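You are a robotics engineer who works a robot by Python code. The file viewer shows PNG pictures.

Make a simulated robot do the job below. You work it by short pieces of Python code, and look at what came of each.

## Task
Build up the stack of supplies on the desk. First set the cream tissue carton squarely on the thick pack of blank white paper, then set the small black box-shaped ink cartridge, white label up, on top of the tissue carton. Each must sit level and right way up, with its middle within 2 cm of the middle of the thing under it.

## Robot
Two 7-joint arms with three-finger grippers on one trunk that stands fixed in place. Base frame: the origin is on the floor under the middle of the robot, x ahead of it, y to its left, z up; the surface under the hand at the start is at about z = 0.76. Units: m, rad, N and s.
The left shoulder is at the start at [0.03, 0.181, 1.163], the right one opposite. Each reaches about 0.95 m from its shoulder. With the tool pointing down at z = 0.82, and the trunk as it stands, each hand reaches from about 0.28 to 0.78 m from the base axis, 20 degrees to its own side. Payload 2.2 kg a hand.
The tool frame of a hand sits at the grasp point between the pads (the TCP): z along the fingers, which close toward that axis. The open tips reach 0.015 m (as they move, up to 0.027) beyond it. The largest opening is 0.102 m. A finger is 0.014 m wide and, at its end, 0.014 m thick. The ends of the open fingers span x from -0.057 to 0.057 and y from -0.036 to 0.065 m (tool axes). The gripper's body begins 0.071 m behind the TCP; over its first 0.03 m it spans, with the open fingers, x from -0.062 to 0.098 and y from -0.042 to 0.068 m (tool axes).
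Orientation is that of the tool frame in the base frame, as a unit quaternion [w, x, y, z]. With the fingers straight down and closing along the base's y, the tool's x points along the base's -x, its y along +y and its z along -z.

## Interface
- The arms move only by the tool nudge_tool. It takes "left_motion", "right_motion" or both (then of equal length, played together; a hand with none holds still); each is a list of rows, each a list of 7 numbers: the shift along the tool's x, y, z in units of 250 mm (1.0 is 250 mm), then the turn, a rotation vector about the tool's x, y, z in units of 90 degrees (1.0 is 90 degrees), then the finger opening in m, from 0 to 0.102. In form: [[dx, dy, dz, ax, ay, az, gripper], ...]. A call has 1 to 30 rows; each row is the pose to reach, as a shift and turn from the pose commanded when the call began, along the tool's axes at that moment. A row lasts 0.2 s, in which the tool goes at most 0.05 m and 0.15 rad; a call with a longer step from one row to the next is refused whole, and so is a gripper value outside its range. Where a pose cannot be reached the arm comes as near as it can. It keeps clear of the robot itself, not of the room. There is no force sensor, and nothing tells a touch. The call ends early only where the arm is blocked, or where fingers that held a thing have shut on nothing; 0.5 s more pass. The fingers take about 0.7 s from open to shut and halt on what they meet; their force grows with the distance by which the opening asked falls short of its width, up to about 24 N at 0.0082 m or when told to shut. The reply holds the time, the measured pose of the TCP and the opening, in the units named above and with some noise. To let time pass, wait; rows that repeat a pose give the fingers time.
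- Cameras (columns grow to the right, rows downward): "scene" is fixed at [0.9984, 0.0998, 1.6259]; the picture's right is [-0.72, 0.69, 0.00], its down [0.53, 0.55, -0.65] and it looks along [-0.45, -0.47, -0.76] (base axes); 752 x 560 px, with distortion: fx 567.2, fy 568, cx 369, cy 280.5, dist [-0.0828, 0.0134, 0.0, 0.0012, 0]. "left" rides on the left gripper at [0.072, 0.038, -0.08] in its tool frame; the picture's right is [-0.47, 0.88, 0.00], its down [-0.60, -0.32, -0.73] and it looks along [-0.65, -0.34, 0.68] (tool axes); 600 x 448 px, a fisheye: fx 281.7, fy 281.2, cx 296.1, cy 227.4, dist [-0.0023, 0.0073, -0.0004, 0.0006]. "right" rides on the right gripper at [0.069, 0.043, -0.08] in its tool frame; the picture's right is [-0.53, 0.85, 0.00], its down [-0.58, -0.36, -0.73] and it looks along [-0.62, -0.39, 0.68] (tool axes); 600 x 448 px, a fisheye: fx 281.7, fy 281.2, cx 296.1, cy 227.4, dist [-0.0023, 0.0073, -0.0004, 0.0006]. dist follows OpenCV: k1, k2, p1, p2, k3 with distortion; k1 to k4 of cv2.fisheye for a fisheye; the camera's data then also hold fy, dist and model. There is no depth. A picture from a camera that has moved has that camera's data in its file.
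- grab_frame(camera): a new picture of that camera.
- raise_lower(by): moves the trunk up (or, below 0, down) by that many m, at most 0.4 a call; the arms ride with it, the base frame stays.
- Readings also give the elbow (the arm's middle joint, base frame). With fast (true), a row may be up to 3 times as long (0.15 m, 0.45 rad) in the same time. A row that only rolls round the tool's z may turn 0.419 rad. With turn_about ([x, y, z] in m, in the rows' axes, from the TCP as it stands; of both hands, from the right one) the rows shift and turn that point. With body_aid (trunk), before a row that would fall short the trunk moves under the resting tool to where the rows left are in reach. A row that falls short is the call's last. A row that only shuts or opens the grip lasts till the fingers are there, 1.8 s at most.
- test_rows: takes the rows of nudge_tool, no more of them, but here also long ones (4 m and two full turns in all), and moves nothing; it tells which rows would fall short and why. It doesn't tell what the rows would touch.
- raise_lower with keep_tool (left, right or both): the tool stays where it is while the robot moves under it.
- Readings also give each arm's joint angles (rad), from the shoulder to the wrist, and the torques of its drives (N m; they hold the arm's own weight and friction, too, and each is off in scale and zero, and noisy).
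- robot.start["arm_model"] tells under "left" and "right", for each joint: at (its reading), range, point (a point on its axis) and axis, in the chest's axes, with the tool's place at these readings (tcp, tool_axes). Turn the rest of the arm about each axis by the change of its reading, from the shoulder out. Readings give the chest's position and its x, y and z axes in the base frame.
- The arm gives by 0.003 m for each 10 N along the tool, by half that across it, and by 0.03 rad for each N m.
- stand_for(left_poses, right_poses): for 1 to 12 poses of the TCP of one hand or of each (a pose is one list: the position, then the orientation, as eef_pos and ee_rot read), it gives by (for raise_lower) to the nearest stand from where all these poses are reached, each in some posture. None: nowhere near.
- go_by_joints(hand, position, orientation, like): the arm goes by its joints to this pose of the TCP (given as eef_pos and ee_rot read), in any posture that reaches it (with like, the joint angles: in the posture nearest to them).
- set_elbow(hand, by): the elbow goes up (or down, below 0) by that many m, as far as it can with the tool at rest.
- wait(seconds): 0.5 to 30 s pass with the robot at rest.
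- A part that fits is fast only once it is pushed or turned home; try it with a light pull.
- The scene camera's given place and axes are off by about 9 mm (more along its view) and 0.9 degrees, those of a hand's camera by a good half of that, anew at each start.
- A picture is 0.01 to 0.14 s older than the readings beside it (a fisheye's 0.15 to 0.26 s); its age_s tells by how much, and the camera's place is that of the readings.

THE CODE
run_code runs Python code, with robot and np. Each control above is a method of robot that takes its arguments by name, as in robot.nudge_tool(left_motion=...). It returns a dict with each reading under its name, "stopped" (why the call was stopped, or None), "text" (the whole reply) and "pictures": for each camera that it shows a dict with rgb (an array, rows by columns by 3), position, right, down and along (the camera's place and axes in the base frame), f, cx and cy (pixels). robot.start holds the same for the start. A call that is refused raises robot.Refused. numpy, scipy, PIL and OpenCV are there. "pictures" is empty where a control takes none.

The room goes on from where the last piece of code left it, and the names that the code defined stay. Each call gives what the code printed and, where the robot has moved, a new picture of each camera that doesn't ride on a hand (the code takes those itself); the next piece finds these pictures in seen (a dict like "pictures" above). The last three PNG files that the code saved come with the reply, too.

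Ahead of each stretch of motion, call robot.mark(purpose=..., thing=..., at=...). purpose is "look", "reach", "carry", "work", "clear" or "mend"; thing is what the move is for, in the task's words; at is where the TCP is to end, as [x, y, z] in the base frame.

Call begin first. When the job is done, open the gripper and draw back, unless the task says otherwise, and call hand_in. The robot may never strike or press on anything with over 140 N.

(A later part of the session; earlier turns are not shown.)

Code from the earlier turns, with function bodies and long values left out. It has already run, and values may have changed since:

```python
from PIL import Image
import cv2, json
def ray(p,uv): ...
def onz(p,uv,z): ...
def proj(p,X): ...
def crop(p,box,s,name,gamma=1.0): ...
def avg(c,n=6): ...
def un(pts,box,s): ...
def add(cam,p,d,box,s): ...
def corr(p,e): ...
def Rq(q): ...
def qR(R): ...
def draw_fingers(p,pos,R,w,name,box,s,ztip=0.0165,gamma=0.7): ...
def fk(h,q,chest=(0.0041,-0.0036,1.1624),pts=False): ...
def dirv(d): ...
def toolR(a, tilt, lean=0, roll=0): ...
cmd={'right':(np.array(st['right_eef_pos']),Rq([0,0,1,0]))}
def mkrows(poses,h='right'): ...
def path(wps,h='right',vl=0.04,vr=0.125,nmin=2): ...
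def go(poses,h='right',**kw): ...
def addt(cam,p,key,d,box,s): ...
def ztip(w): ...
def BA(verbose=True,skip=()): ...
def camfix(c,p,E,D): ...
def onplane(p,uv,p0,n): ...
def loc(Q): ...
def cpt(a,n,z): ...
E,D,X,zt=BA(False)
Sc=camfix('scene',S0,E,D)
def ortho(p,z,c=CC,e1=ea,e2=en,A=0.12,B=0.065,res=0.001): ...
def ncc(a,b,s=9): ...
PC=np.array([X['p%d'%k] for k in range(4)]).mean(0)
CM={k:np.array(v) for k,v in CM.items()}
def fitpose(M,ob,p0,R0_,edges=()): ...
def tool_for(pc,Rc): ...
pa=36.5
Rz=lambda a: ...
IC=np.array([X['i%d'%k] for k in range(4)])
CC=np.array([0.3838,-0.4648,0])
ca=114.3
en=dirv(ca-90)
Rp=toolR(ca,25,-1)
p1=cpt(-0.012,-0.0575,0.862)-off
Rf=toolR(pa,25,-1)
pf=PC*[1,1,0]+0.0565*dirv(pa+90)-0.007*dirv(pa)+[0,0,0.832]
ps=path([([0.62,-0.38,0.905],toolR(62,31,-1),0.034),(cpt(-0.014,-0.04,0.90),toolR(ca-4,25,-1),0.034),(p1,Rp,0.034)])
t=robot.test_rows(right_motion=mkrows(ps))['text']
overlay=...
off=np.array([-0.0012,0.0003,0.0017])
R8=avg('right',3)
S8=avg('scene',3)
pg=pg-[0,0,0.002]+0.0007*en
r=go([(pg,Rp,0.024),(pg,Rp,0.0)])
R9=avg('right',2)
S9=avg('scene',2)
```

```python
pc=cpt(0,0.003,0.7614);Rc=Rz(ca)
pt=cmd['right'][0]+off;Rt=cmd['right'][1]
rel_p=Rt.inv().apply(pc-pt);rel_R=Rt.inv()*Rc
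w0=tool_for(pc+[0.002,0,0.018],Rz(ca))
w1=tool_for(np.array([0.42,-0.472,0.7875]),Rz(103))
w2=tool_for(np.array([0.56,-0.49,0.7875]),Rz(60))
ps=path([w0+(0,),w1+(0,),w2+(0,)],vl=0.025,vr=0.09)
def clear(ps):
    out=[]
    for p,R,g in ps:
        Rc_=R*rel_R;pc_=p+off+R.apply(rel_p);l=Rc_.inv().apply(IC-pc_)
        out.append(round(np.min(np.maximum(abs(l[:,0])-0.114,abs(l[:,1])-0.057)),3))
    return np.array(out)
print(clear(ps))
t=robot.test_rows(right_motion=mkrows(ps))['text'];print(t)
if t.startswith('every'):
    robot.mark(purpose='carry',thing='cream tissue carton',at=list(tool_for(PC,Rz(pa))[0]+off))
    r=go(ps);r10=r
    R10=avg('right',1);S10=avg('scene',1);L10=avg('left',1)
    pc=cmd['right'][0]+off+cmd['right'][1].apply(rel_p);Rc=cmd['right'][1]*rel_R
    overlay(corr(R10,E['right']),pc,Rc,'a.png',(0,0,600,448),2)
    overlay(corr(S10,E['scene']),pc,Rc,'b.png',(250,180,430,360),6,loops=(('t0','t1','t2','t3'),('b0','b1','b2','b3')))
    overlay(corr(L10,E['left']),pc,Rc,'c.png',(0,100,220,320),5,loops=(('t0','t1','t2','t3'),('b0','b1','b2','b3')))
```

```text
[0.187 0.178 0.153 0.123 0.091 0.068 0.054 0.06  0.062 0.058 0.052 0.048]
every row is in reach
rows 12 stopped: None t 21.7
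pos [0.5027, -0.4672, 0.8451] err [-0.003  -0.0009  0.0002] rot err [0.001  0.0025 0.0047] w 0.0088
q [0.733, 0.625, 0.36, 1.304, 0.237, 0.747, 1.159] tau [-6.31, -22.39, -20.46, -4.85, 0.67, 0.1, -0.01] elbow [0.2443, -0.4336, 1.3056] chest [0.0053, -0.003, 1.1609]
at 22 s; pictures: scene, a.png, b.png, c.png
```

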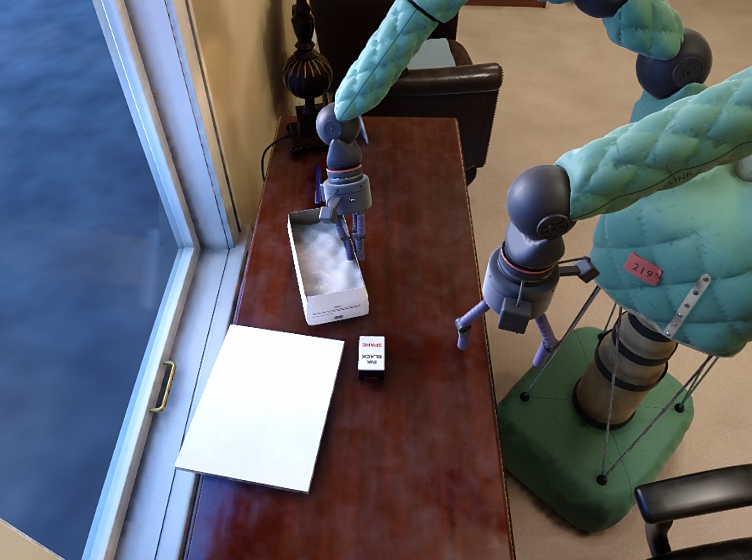

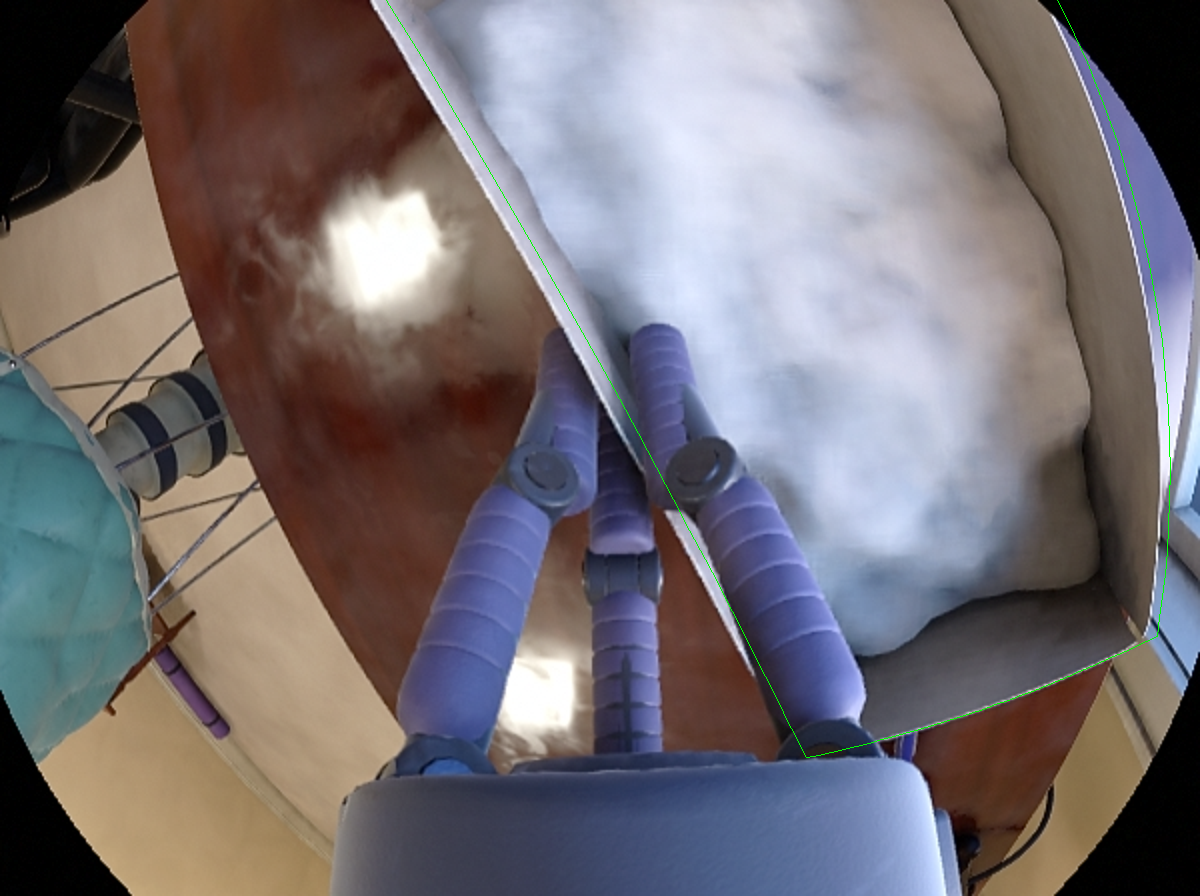

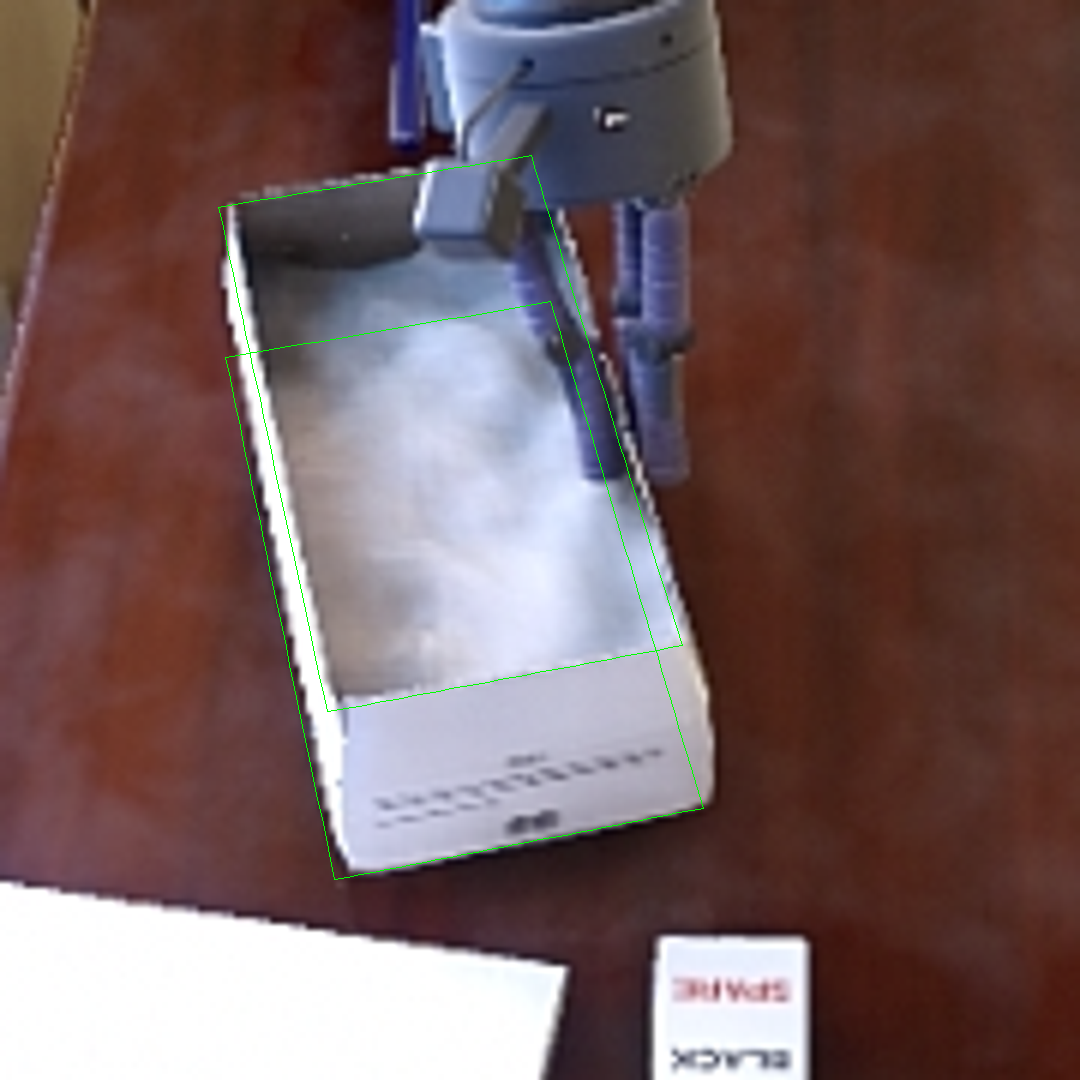

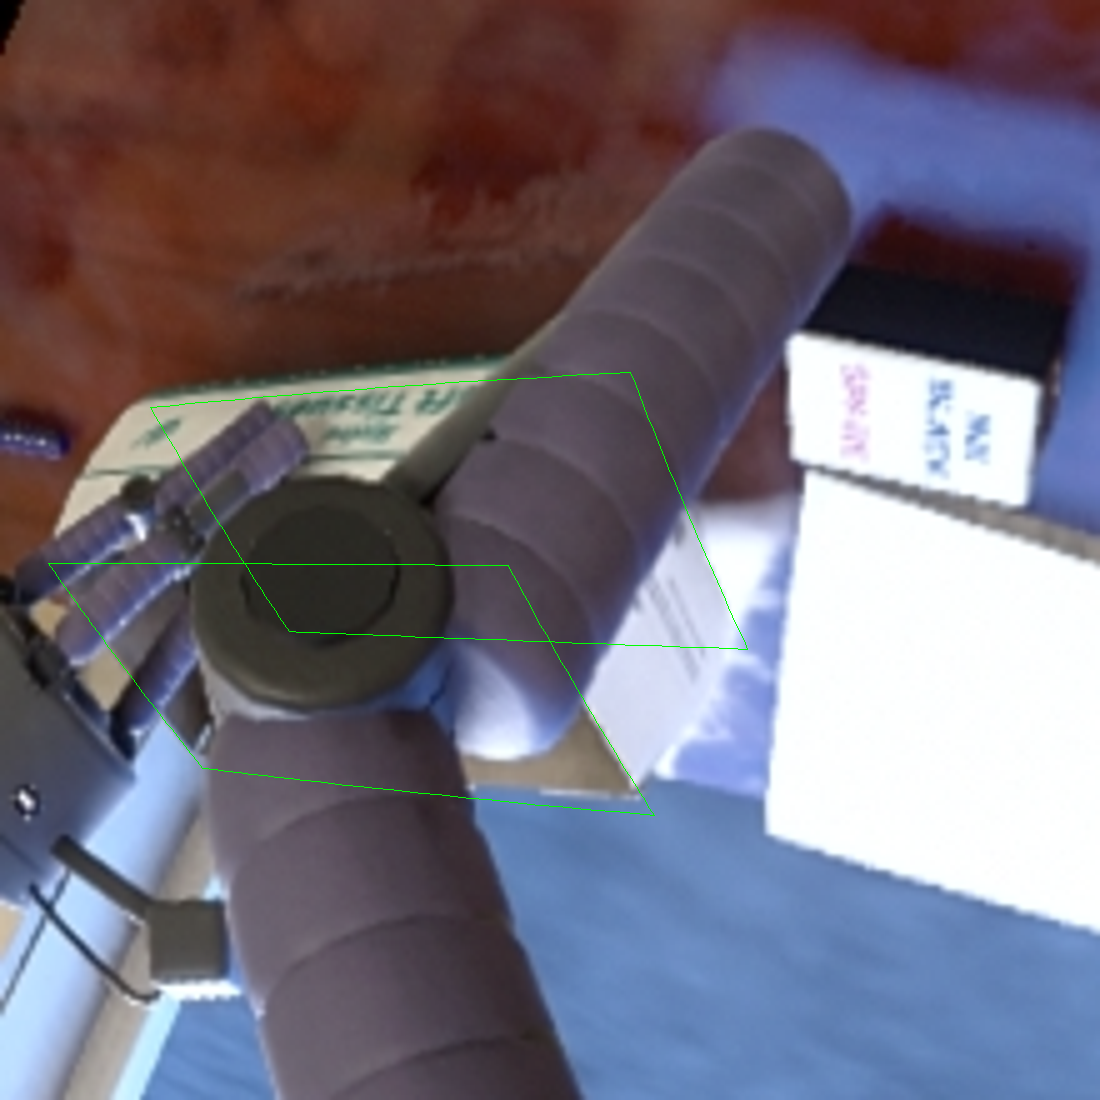

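```python
pc,Rc=fitpose(CM,[(Sc,dict(t3=(228,197),t2=(338,698),b2=(350,872),b1=(716,803)),(250,180),6),(corr(R10,E['right']),dict(t3=(1147,642)),(0,0),2),(corr(L10,E['left']),dict(t2=(637,798),b0=(140,392)),(0,100),5)],pc,Rc,
  edges=[(corr(R10,E['right']),(CM['t0']+[0,.001,0],CM['t1']+[0,.001,0]),un([uv],(0,0),2)[0]) for uv in [(374,5),(560,322)]])
print(pc,Rc.as_euler('ZYX',degrees=True))
off=np.array([-0.002,-0.0003,0.0007])
pt=cmd['right'][0]+off;Rt=cmd['right'][1]
rel_p=Rt.inv().apply(pc-pt);rel_R=Rt.inv()*Rc
w1=tool_for(np.array([0.66,-0.46,0.7875]),Rz(44))
w2=tool_for(np.array([0.775,-0.382,0.786]),Rz(37))
w3=tool_for(PC+[0,0,0.008],Rz(pa))
ps=path([w1+(0,),w2+(0,),w3+(0,)],vl=0.026,vr=0.09);print(clear(ps))
t=robot.test_rows(right_motion=mkrows(ps))['text'];print(t)
if t.startswith('every') and abs(Rc.as_euler('ZYX',degrees=True)[1:]).max()<2.5 and abs(pc[2]-0.786)<0.005:
    r=go(ps);r11=r
    R11=avg('right',1);S11=avg('scene',2);L11=avg('left',1)
    pc=cmd['right'][0]+off+cmd['right'][1].apply(rel_p);Rc=cmd['right'][1]*rel_R
    overlay(corr(R11,E['right']),pc,Rc,'a.png',(0,0,600,448),2)
    overlay(corr(S11,E['scene']),pc,Rc,'b.png',(160,310,360,510),6,gamma=1.5,loops=(('t0','t1','t2','t3'),('b0','b1','b2','b3')))
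    overlay(corr(L11,E['left']),pc,Rc,'c.png',(140,170,340,340),6,gamma=1,loops=(('t0','t1','t2','t3'),('b0','b1','b2','b3')))
```

```text
resid [-0.9  0.9 -0.3  1.2 -0.9 -0.1 -1.  -1.  -0.9  0.4  0.9 -0.1  0.4  1.4  0.6 -0.2]
[ 0.5548 -0.4932  0.7845] [60.3442  0.2617  0.3672]
[0.046 0.029 0.028 0.047 0.062 0.071 0.077 0.079 0.08  0.079 0.079 0.079 0.078]
every row is in reach
rows 13 stopped: None t 24.9
pos [0.7685, -0.3152, 0.84] err [-0.0019  0.0001  0.0011] rot err [-0.0009  0.0022  0.0008] w 0.0088
q [0.319, 1.199, 0.12, 0.707, 0.063, 0.764, 2.094] tau [-8.83, -26.29, -23.73, -6.16, 0.74, -0.52, -0.13] elbow [0.3797, -0.3155, 1.1986] chest [0.0056, -0.0011, 1.1622]
at 25 s; pictures: scene, a.png, b.png, c.png
```

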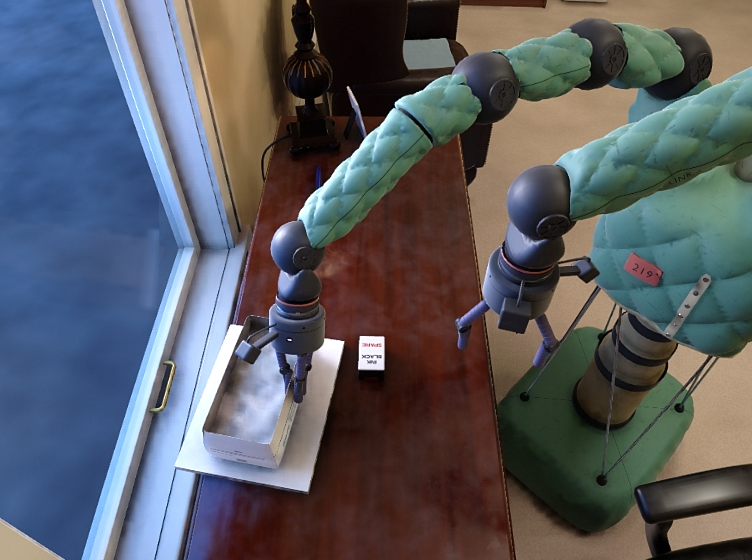

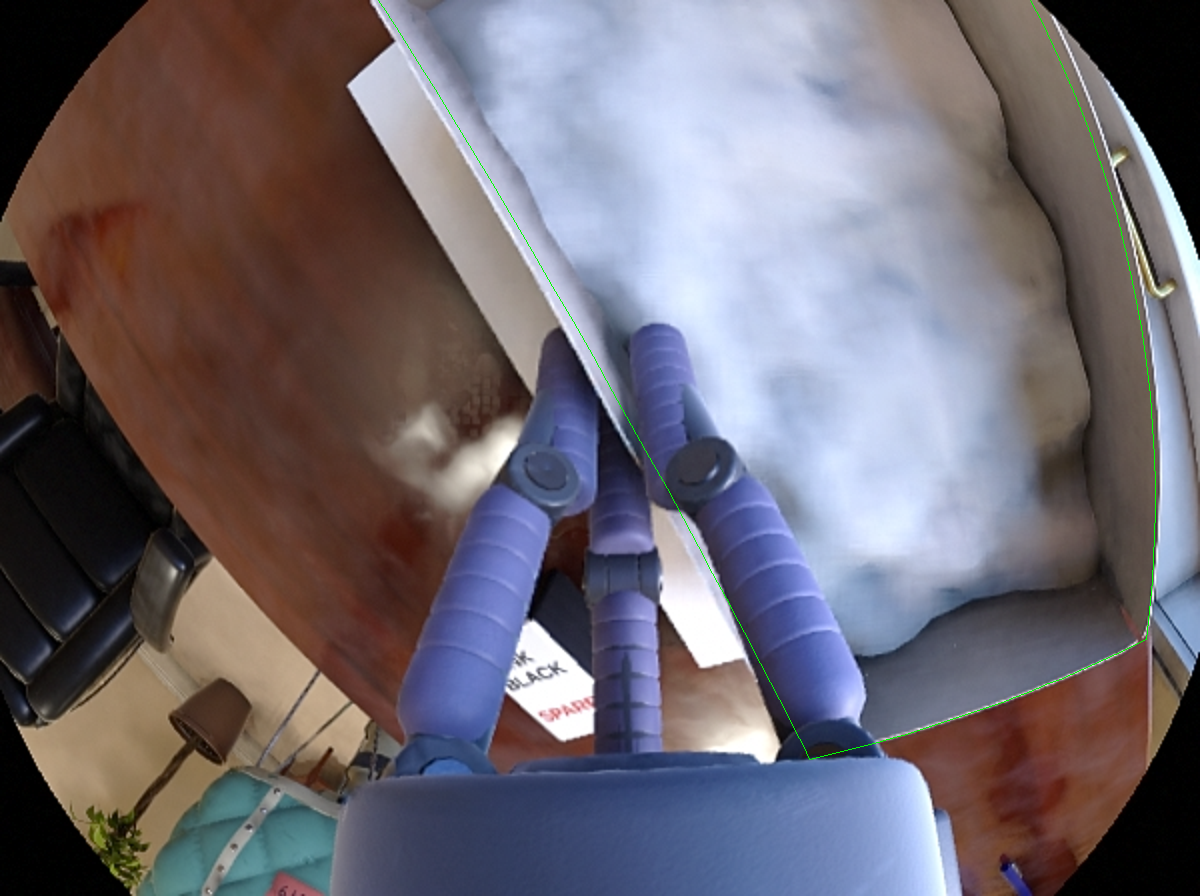

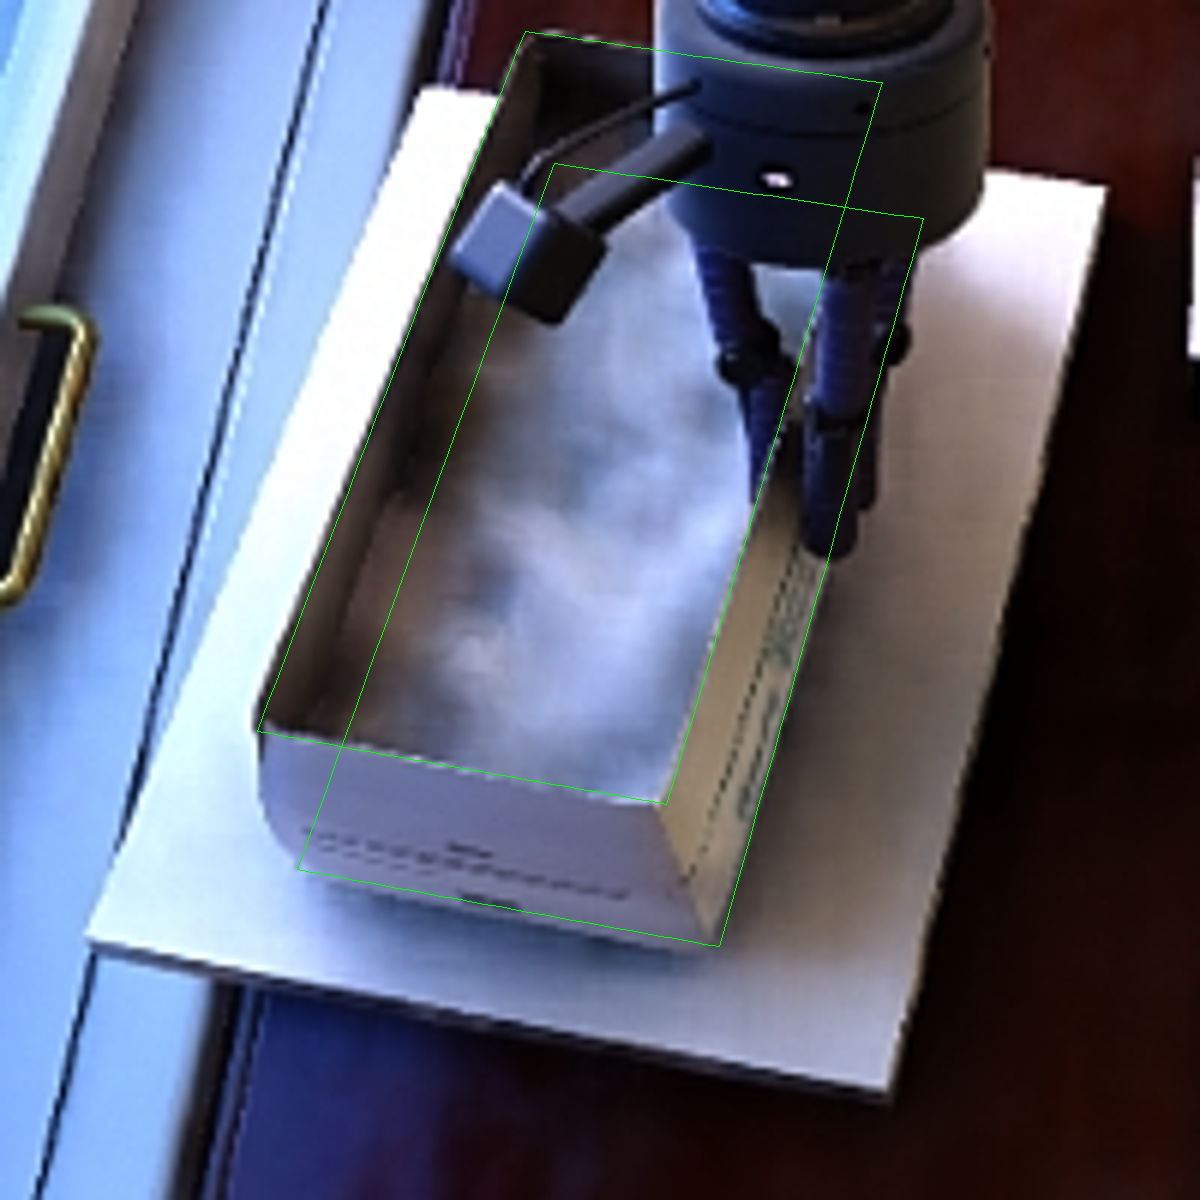

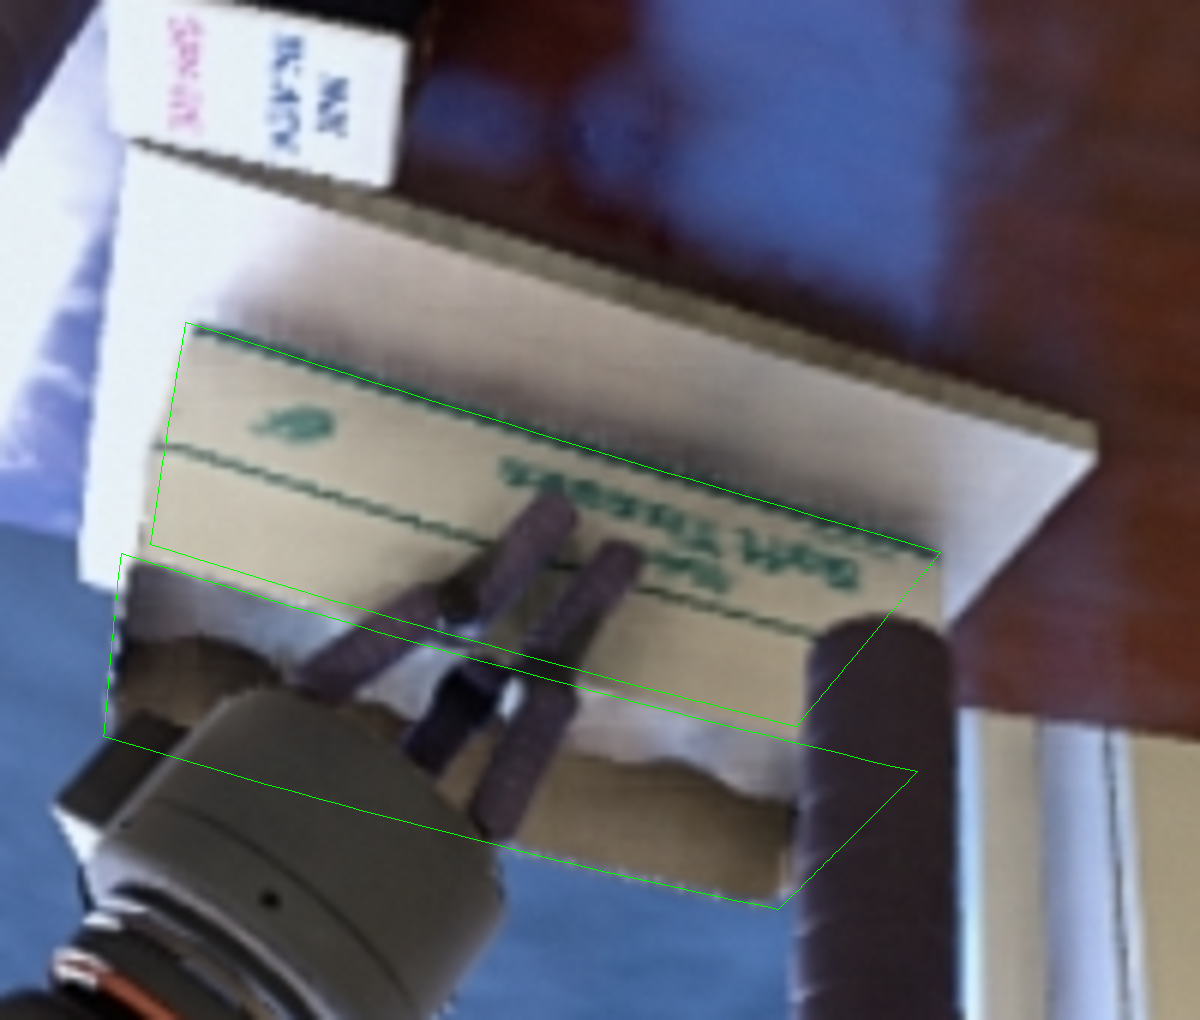

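```python
pdn=cmd['right'][0]-[0,0,0.0098];Rdn=cmd['right'][1]
r=go(path([(pdn,Rdn,0)],vl=0.005));r12=r
L12=avg('left',1)
overlay(corr(L12,E['left']),PC,Rz(pa),'c.png',(140,170,340,340),6,gamma=1,loops=(('t0','t1','t2','t3'),))
# plan for the cartridge (no motion)
IC=np.array([X['i%d'%k] for k in range(4)]);ic=IC.mean(0);ia=44.8;print(ic)
def inkpose(c,zb,h,th=46):
    R=toolR(h,th,0,30)
    tipmid=np.array([c[0],c[1],zb+0.0125])+0.010*dirv(h)
    return tipmid-R.apply(-0.0169*dirv(330)+[0,0,0.026])-off,R
pi_,Ri=inkpose(ic,0.7614,ia);print(pi_,Ri.apply(dirv(330)),Ri.apply(dirv(90)-dirv(210)))
for th in [40,43,46,50]:
  for d in [0,0.012]:
    a=inkpose(ic,0.7614,ia,th);c=PC+d*dirv(-13)
    print(th,d,robot.test_rows(right_motion=mkrows([(pdn+[0,0,0.06],Rdn,0.03),a+(0.07,),inkpose(c,0.86,pa,th)+(0,),inkpose(c,0.805,pa,th)+(0,)]))['text'])
```

```text
rows 2 stopped: None t 25.7
pos [0.7703, -0.3154, 0.8317] err [-0.0001 -0.0001  0.0026] rot err [ 0.0004  0.0011 -0.0037] w 0.0088
q [0.325, 1.227, 0.112, 0.684, 0.066, 0.768, 2.089] tau [-8.34, -22.58, -21.56, -5.89, 0.12, -0.33, -0.1] elbow [0.3773, -0.3153, 1.1883] chest [0.0052, -0.0008, 1.1622]
[ 0.6229 -0.2936  0.7962]
[ 0.627  -0.2912  0.8034] [0.4929 0.4895 0.7193] [ 1.2205 -1.229   0.    ]
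40 0 every row is in reach
40 0.012 right hand would fall short: row 4 (row 4: the arm is stretched; short by 0.037 m and 0.0 rad; the last pose is in reach with the trunk moved by -0.1 m; with body_aid the robot looks for a place from which the rows are in reach)
43 0 every row is in reach
43 0.012 right hand would fall short: row 4 (row 4: the arm is stretched; short by 0.016 m and 0.0 rad; the last pose is in reach with the trunk moved by -0.05 m; with body_aid the robot looks for a place from which the rows are in reach)
46 0 every row is in reach
46 0.012 every row is in reach
50 0 every row is in reach
50 0.012 every row is in reach
at 26 s; pictures: scene, c.png
```

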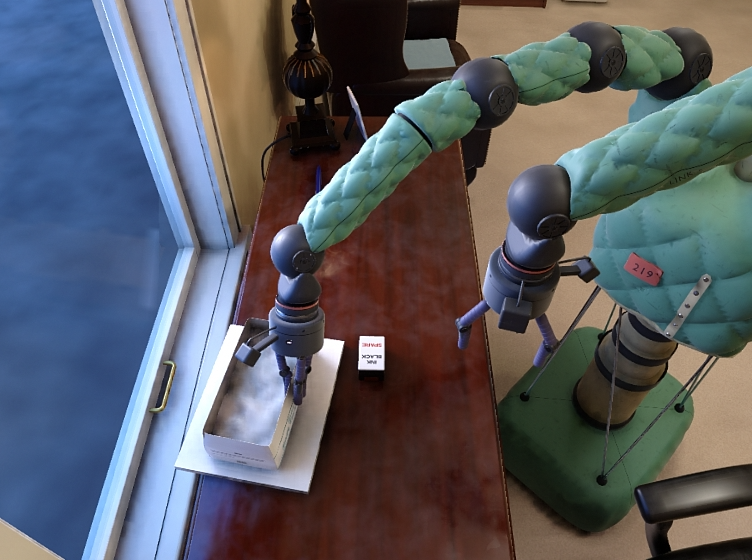

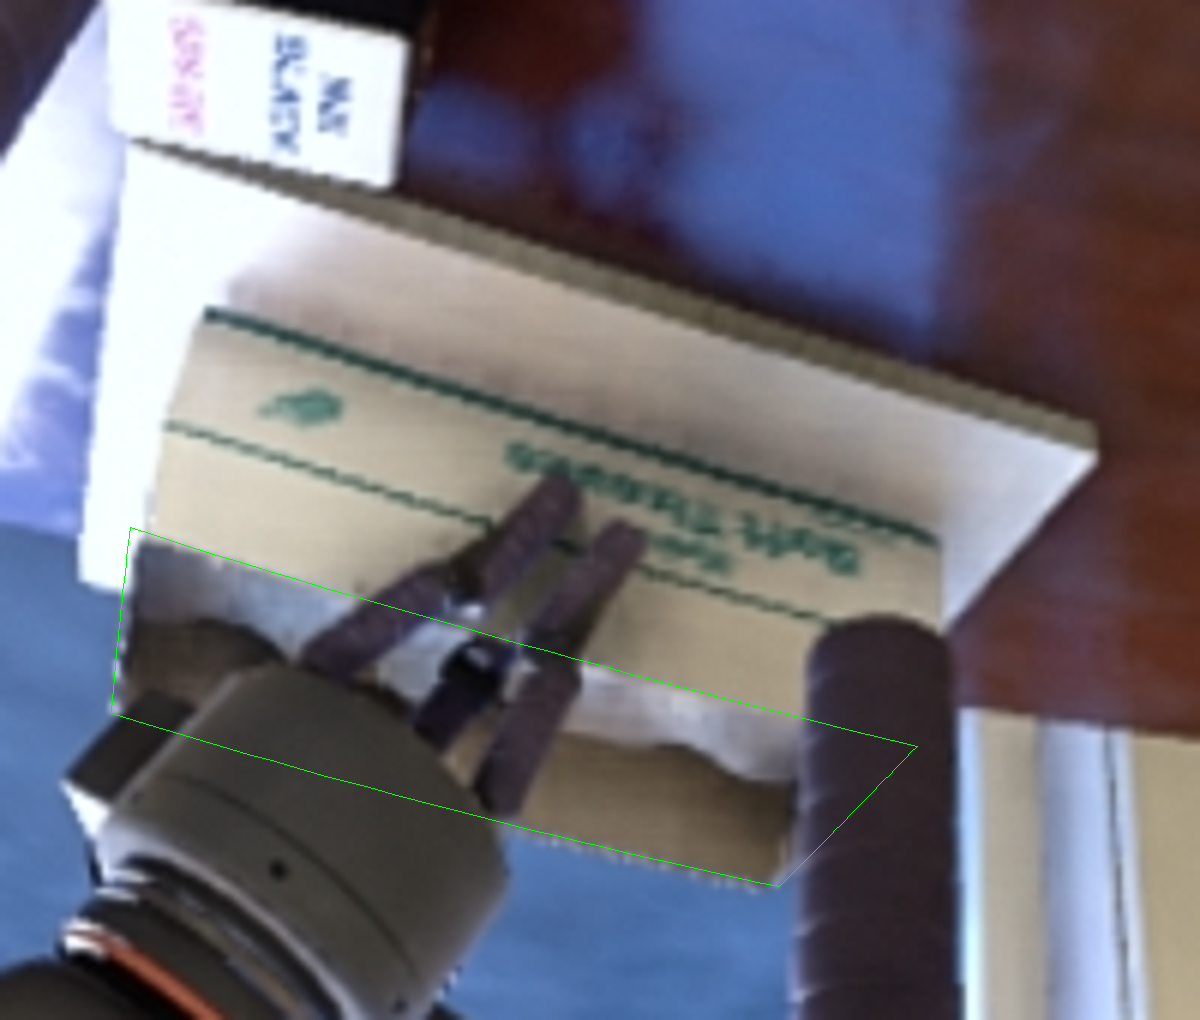

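```python
def handpts(p,R,w):
    Q=[];rad=[]
    for a in (90,210,330):
        Rr=w/2+0.008;zt_=ztip(w)
        for z in np.linspace(zt_-0.005,zt_-0.045,6): Q.append(Rr*dirv(a)+[0,0,z]);rad.append(0.008)
        for t in np.linspace(0,1,5): Q.append(((Rr+0.006)*(1-t)+0.031*t)*dirv(a)+[0,0,(zt_-0.045)*(1-t)-0.071*t]);rad.append(0.009)
    for a in range(0,360,30): Q.append(0.042*dirv(a)+[0,0,-0.071]);rad.append(0.002)
    Q.append(0.052*dirv(210)+[0,0,-0.085]);rad.append(0.024)
    Q.append(0.097*dirv(32)+[0,0,-0.093]);rad.append(0.022)
    return p+off+R.apply(np.array(Q)),np.array(rad)
def boxdist(Q,c,R,half):
    l=np.abs(R.inv().apply(Q-c))-half
    return np.linalg.norm(np.maximum(l,0),axis=1)+np.minimum(l.max(1),0)
off=np.array([-0.0018,-0.0001,0.0013])
pi_,Ri=inkpose(ic,0.7614,ia)
pre=pi_+[0,0,0.05]-0.008*dirv(ia)
robot.mark(purpose='clear',thing='cream tissue carton',at=list(pdn+[0,0,0.055]))
r=go([(pdn,Rdn,0.022)])
ps=path([(pdn+[0,0,0.052]-0.014*dirv(pa),Rdn,0.022),([0.70,-0.295,0.895],toolR(41,35,0,14),0.05),(pre,Ri,0.074)],vl=0.03,vr=0.12)
for p,R,g in ps:
    Q,rad=handpts(p,R,g);print(p.round(3),round(g,3),(boxdist(Q,PC+[0,0,0.0365],Rz(pa),[0.113,0.057,0.0365])-rad).min().round(3),round((p-pdn)@dirv(pa+90),4))
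print(robot.test_rows(right_motion=mkrows(ps))['text'])
R13=avg('right',2);crop(R13,(0,0,600,448),2,'a.png')
```

```text
rows 1 stopped: None t 27.3
pos [0.7686, -0.316, 0.8301] err [-0.0018 -0.0007  0.001 ] rot err [ 0.0024  0.0012 -0.0027] w 0.0192
q [0.325, 1.227, 0.113, 0.684, 0.066, 0.766, 2.087] tau [-9.51, -25.38, -22.16, -5.22, 0.65, -0.31, -0.07] elbow [0.3766, -0.3173, 1.1882] chest [0.0055, -0.001, 1.1622]
[ 0.77  -0.319  0.844] 0.022 -0.026 -0.0028
[ 0.765 -0.323  0.869] 0.022 -0.001 -0.003
[ 0.754 -0.322  0.885] 0.026 0.014 0.0045
[ 0.728 -0.305  0.892] 0.039 0.022 0.0332
[ 0.698 -0.295  0.895] 0.05 0.033 0.0591
[ 0.673 -0.295  0.889] 0.058 0.039 0.0744
[ 0.647 -0.296  0.875] 0.066 0.046 0.0893
[ 0.63  -0.296  0.861] 0.071 0.048 0.0989
[ 0.621 -0.297  0.853] 0.074 0.053 0.1035
every row is in reach
at 27 s; pictures: scene, a.png
```

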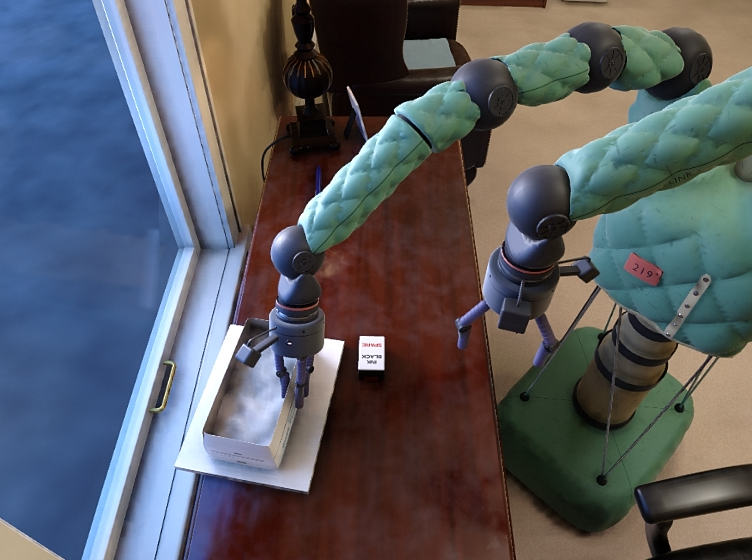

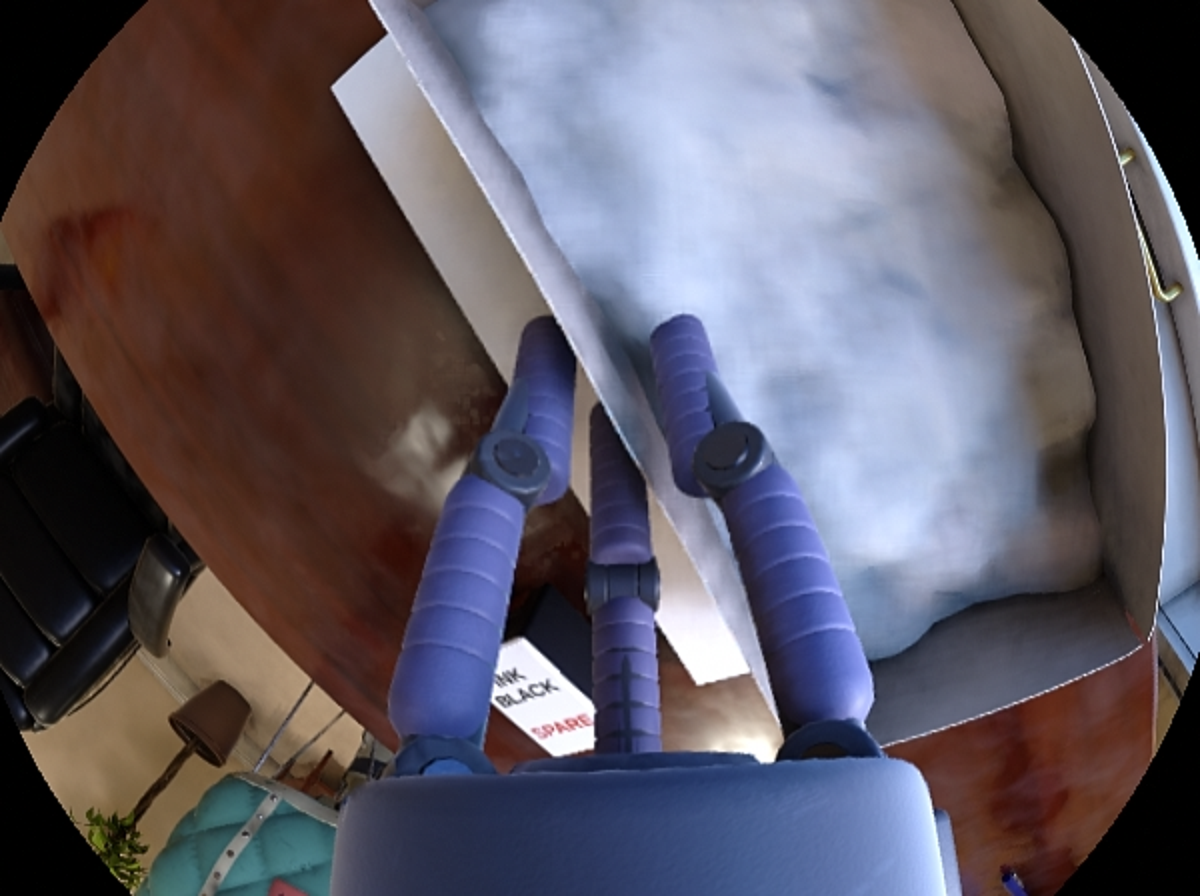

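```python
nl=dirv(pa+90)
for i in (0,1):
    p,R,g=ps[i];ps[i]=(p-((p-pdn)@nl-0.0005)*nl,R,g)
robot.mark(purpose='reach',thing='black ink cartridge',at=list(pi_+off))
r=go(ps);r14=r
R14=avg('right',4);S14=avg('scene',6);L14=avg('left',6)
IM={k+str(i):np.array([sx*0.0346,sy*0.0223,z]) for k,z in (('t',0.0347),('b',0)) for i,(sx,sy) in enumerate([(-1,-1),(-1,1),(1,1),(1,-1)])}
both=(('t0','t1','t2','t3'),('b0','b1','b2','b3'))
overlay(corr(R14,E['right']),ic-[0,0,0.0347],Rz(ia),'a.png',(0,0,600,448),2,M=IM,loops=both)
overlay(corr(S14,E['scene']),PC,Rz(pa),'b.png',(160,310,360,510),6,gamma=1.5)
overlay(corr(L14,E['left']),PC,Rz(pa),'c.png',(140,170,340,340),6,gamma=1)
```

```text
rows 9 stopped: None t 29.6
pos [0.6202, -0.2966, 0.8572] err [-0.0009  0.0004  0.0044] rot err [-0.0014 -0.0018  0.0021] w 0.0721
q [0.513, 0.637, 0.503, 1.342, 1.084, 0.548, 1.342] tau [-7.44, -20.15, -19.0, -2.87, 0.48, 0.64, 0.07] elbow [0.2899, -0.3867, 1.2956] chest [0.0049, -0.0017, 1.1617]
at 30 s; pictures: scene, a.png, b.png, c.png
```

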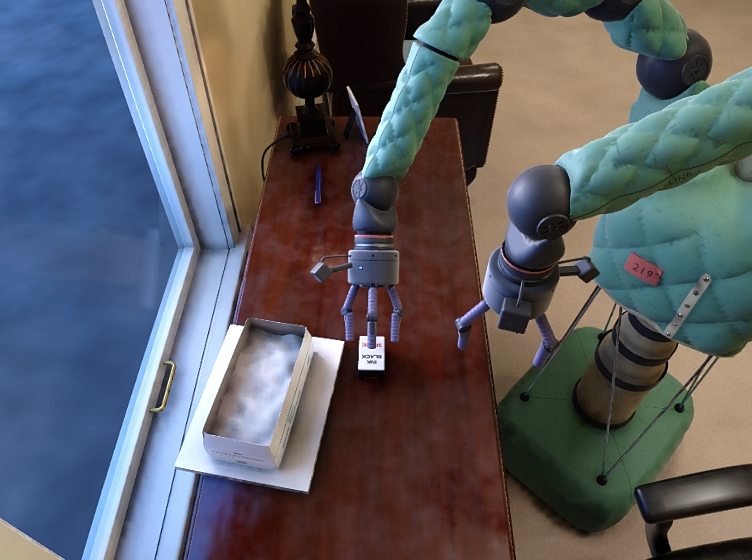

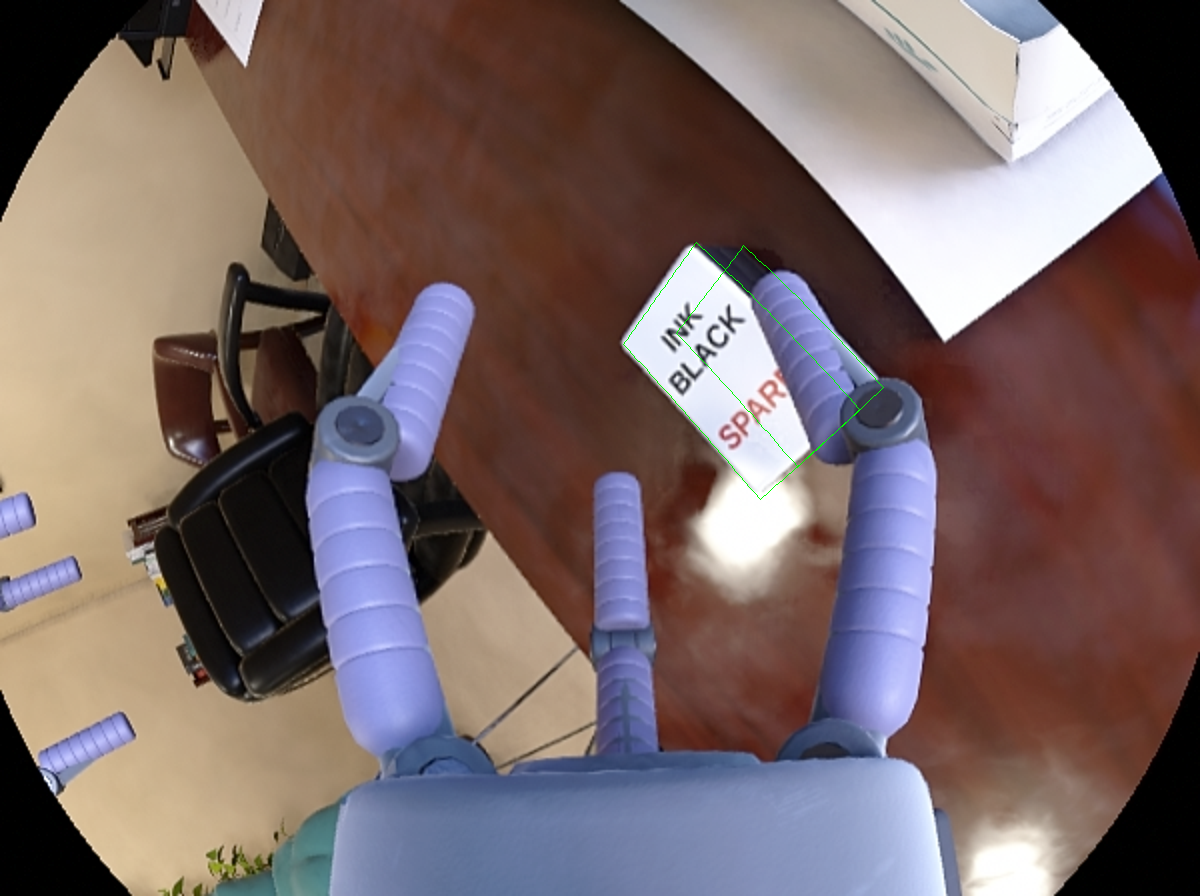

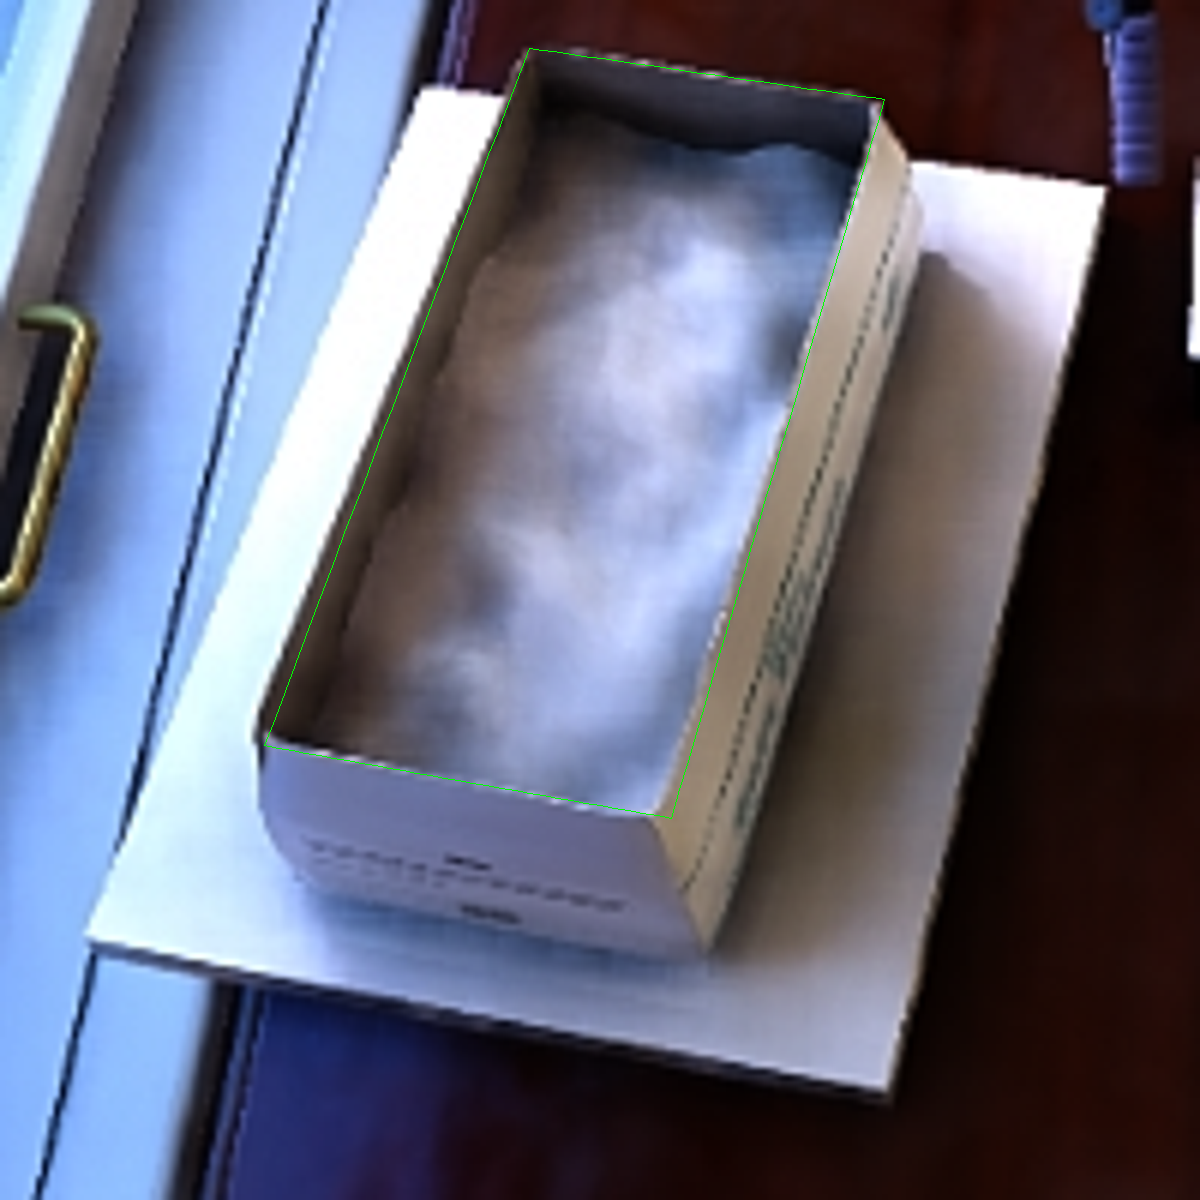

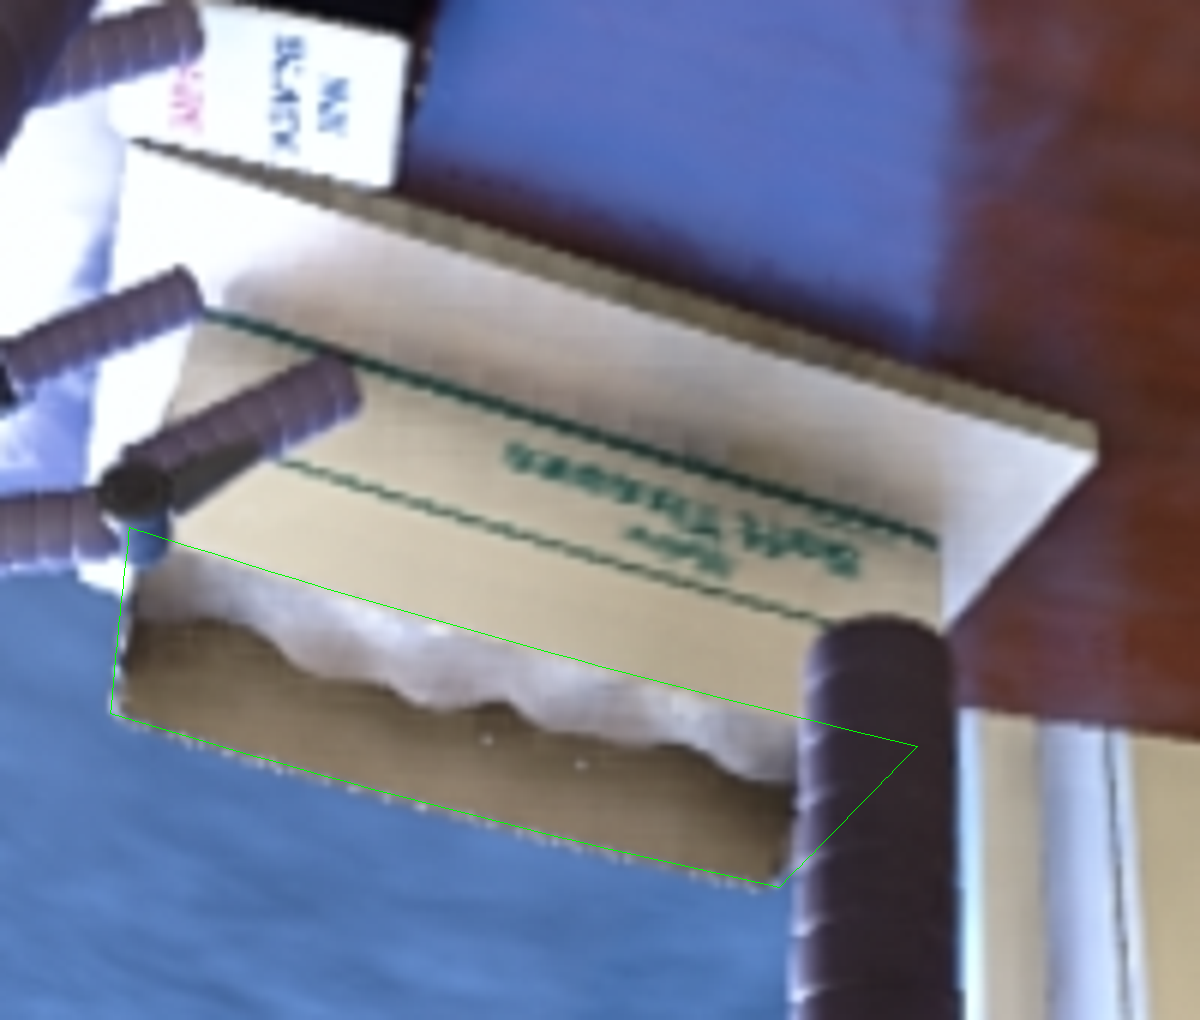

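```python
off=np.array([-0.0012,0.0002,0.0025])
pi_,Ri=inkpose(ic,0.7614,ia)
ps=path([(pi_,Ri,0.074)],vl=0.016)+[(pi_,Ri,0.0)]
r=go(ps);r15=r
R15=avg('right',2);S15=avg('scene',2)
overlay(corr(R15,E['right']),ic-[0,0,0.0347],Rz(ia),'a.png',(0,0,600,448),2,M=IM,loops=both)
crop(S15,(310,270,430,400),8,'b.png',0.7)
```

```text
rows 6 stopped: None t 32.2
pos [0.6249, -0.2897, 0.802] err [-0.0013  0.002   0.0004] rot err [0.0024 0.0028 0.0025] w 0.0499
q [0.527, 0.763, 0.525, 1.237, 1.134, 0.538, 1.269] tau [-6.77, -20.47, -18.69, -4.09, 0.34, 0.82, 0.12] elbow [0.3065, -0.3856, 1.249] chest [0.005, -0.0017, 1.1617]
at 32 s; pictures: scene, a.png, b.png
```

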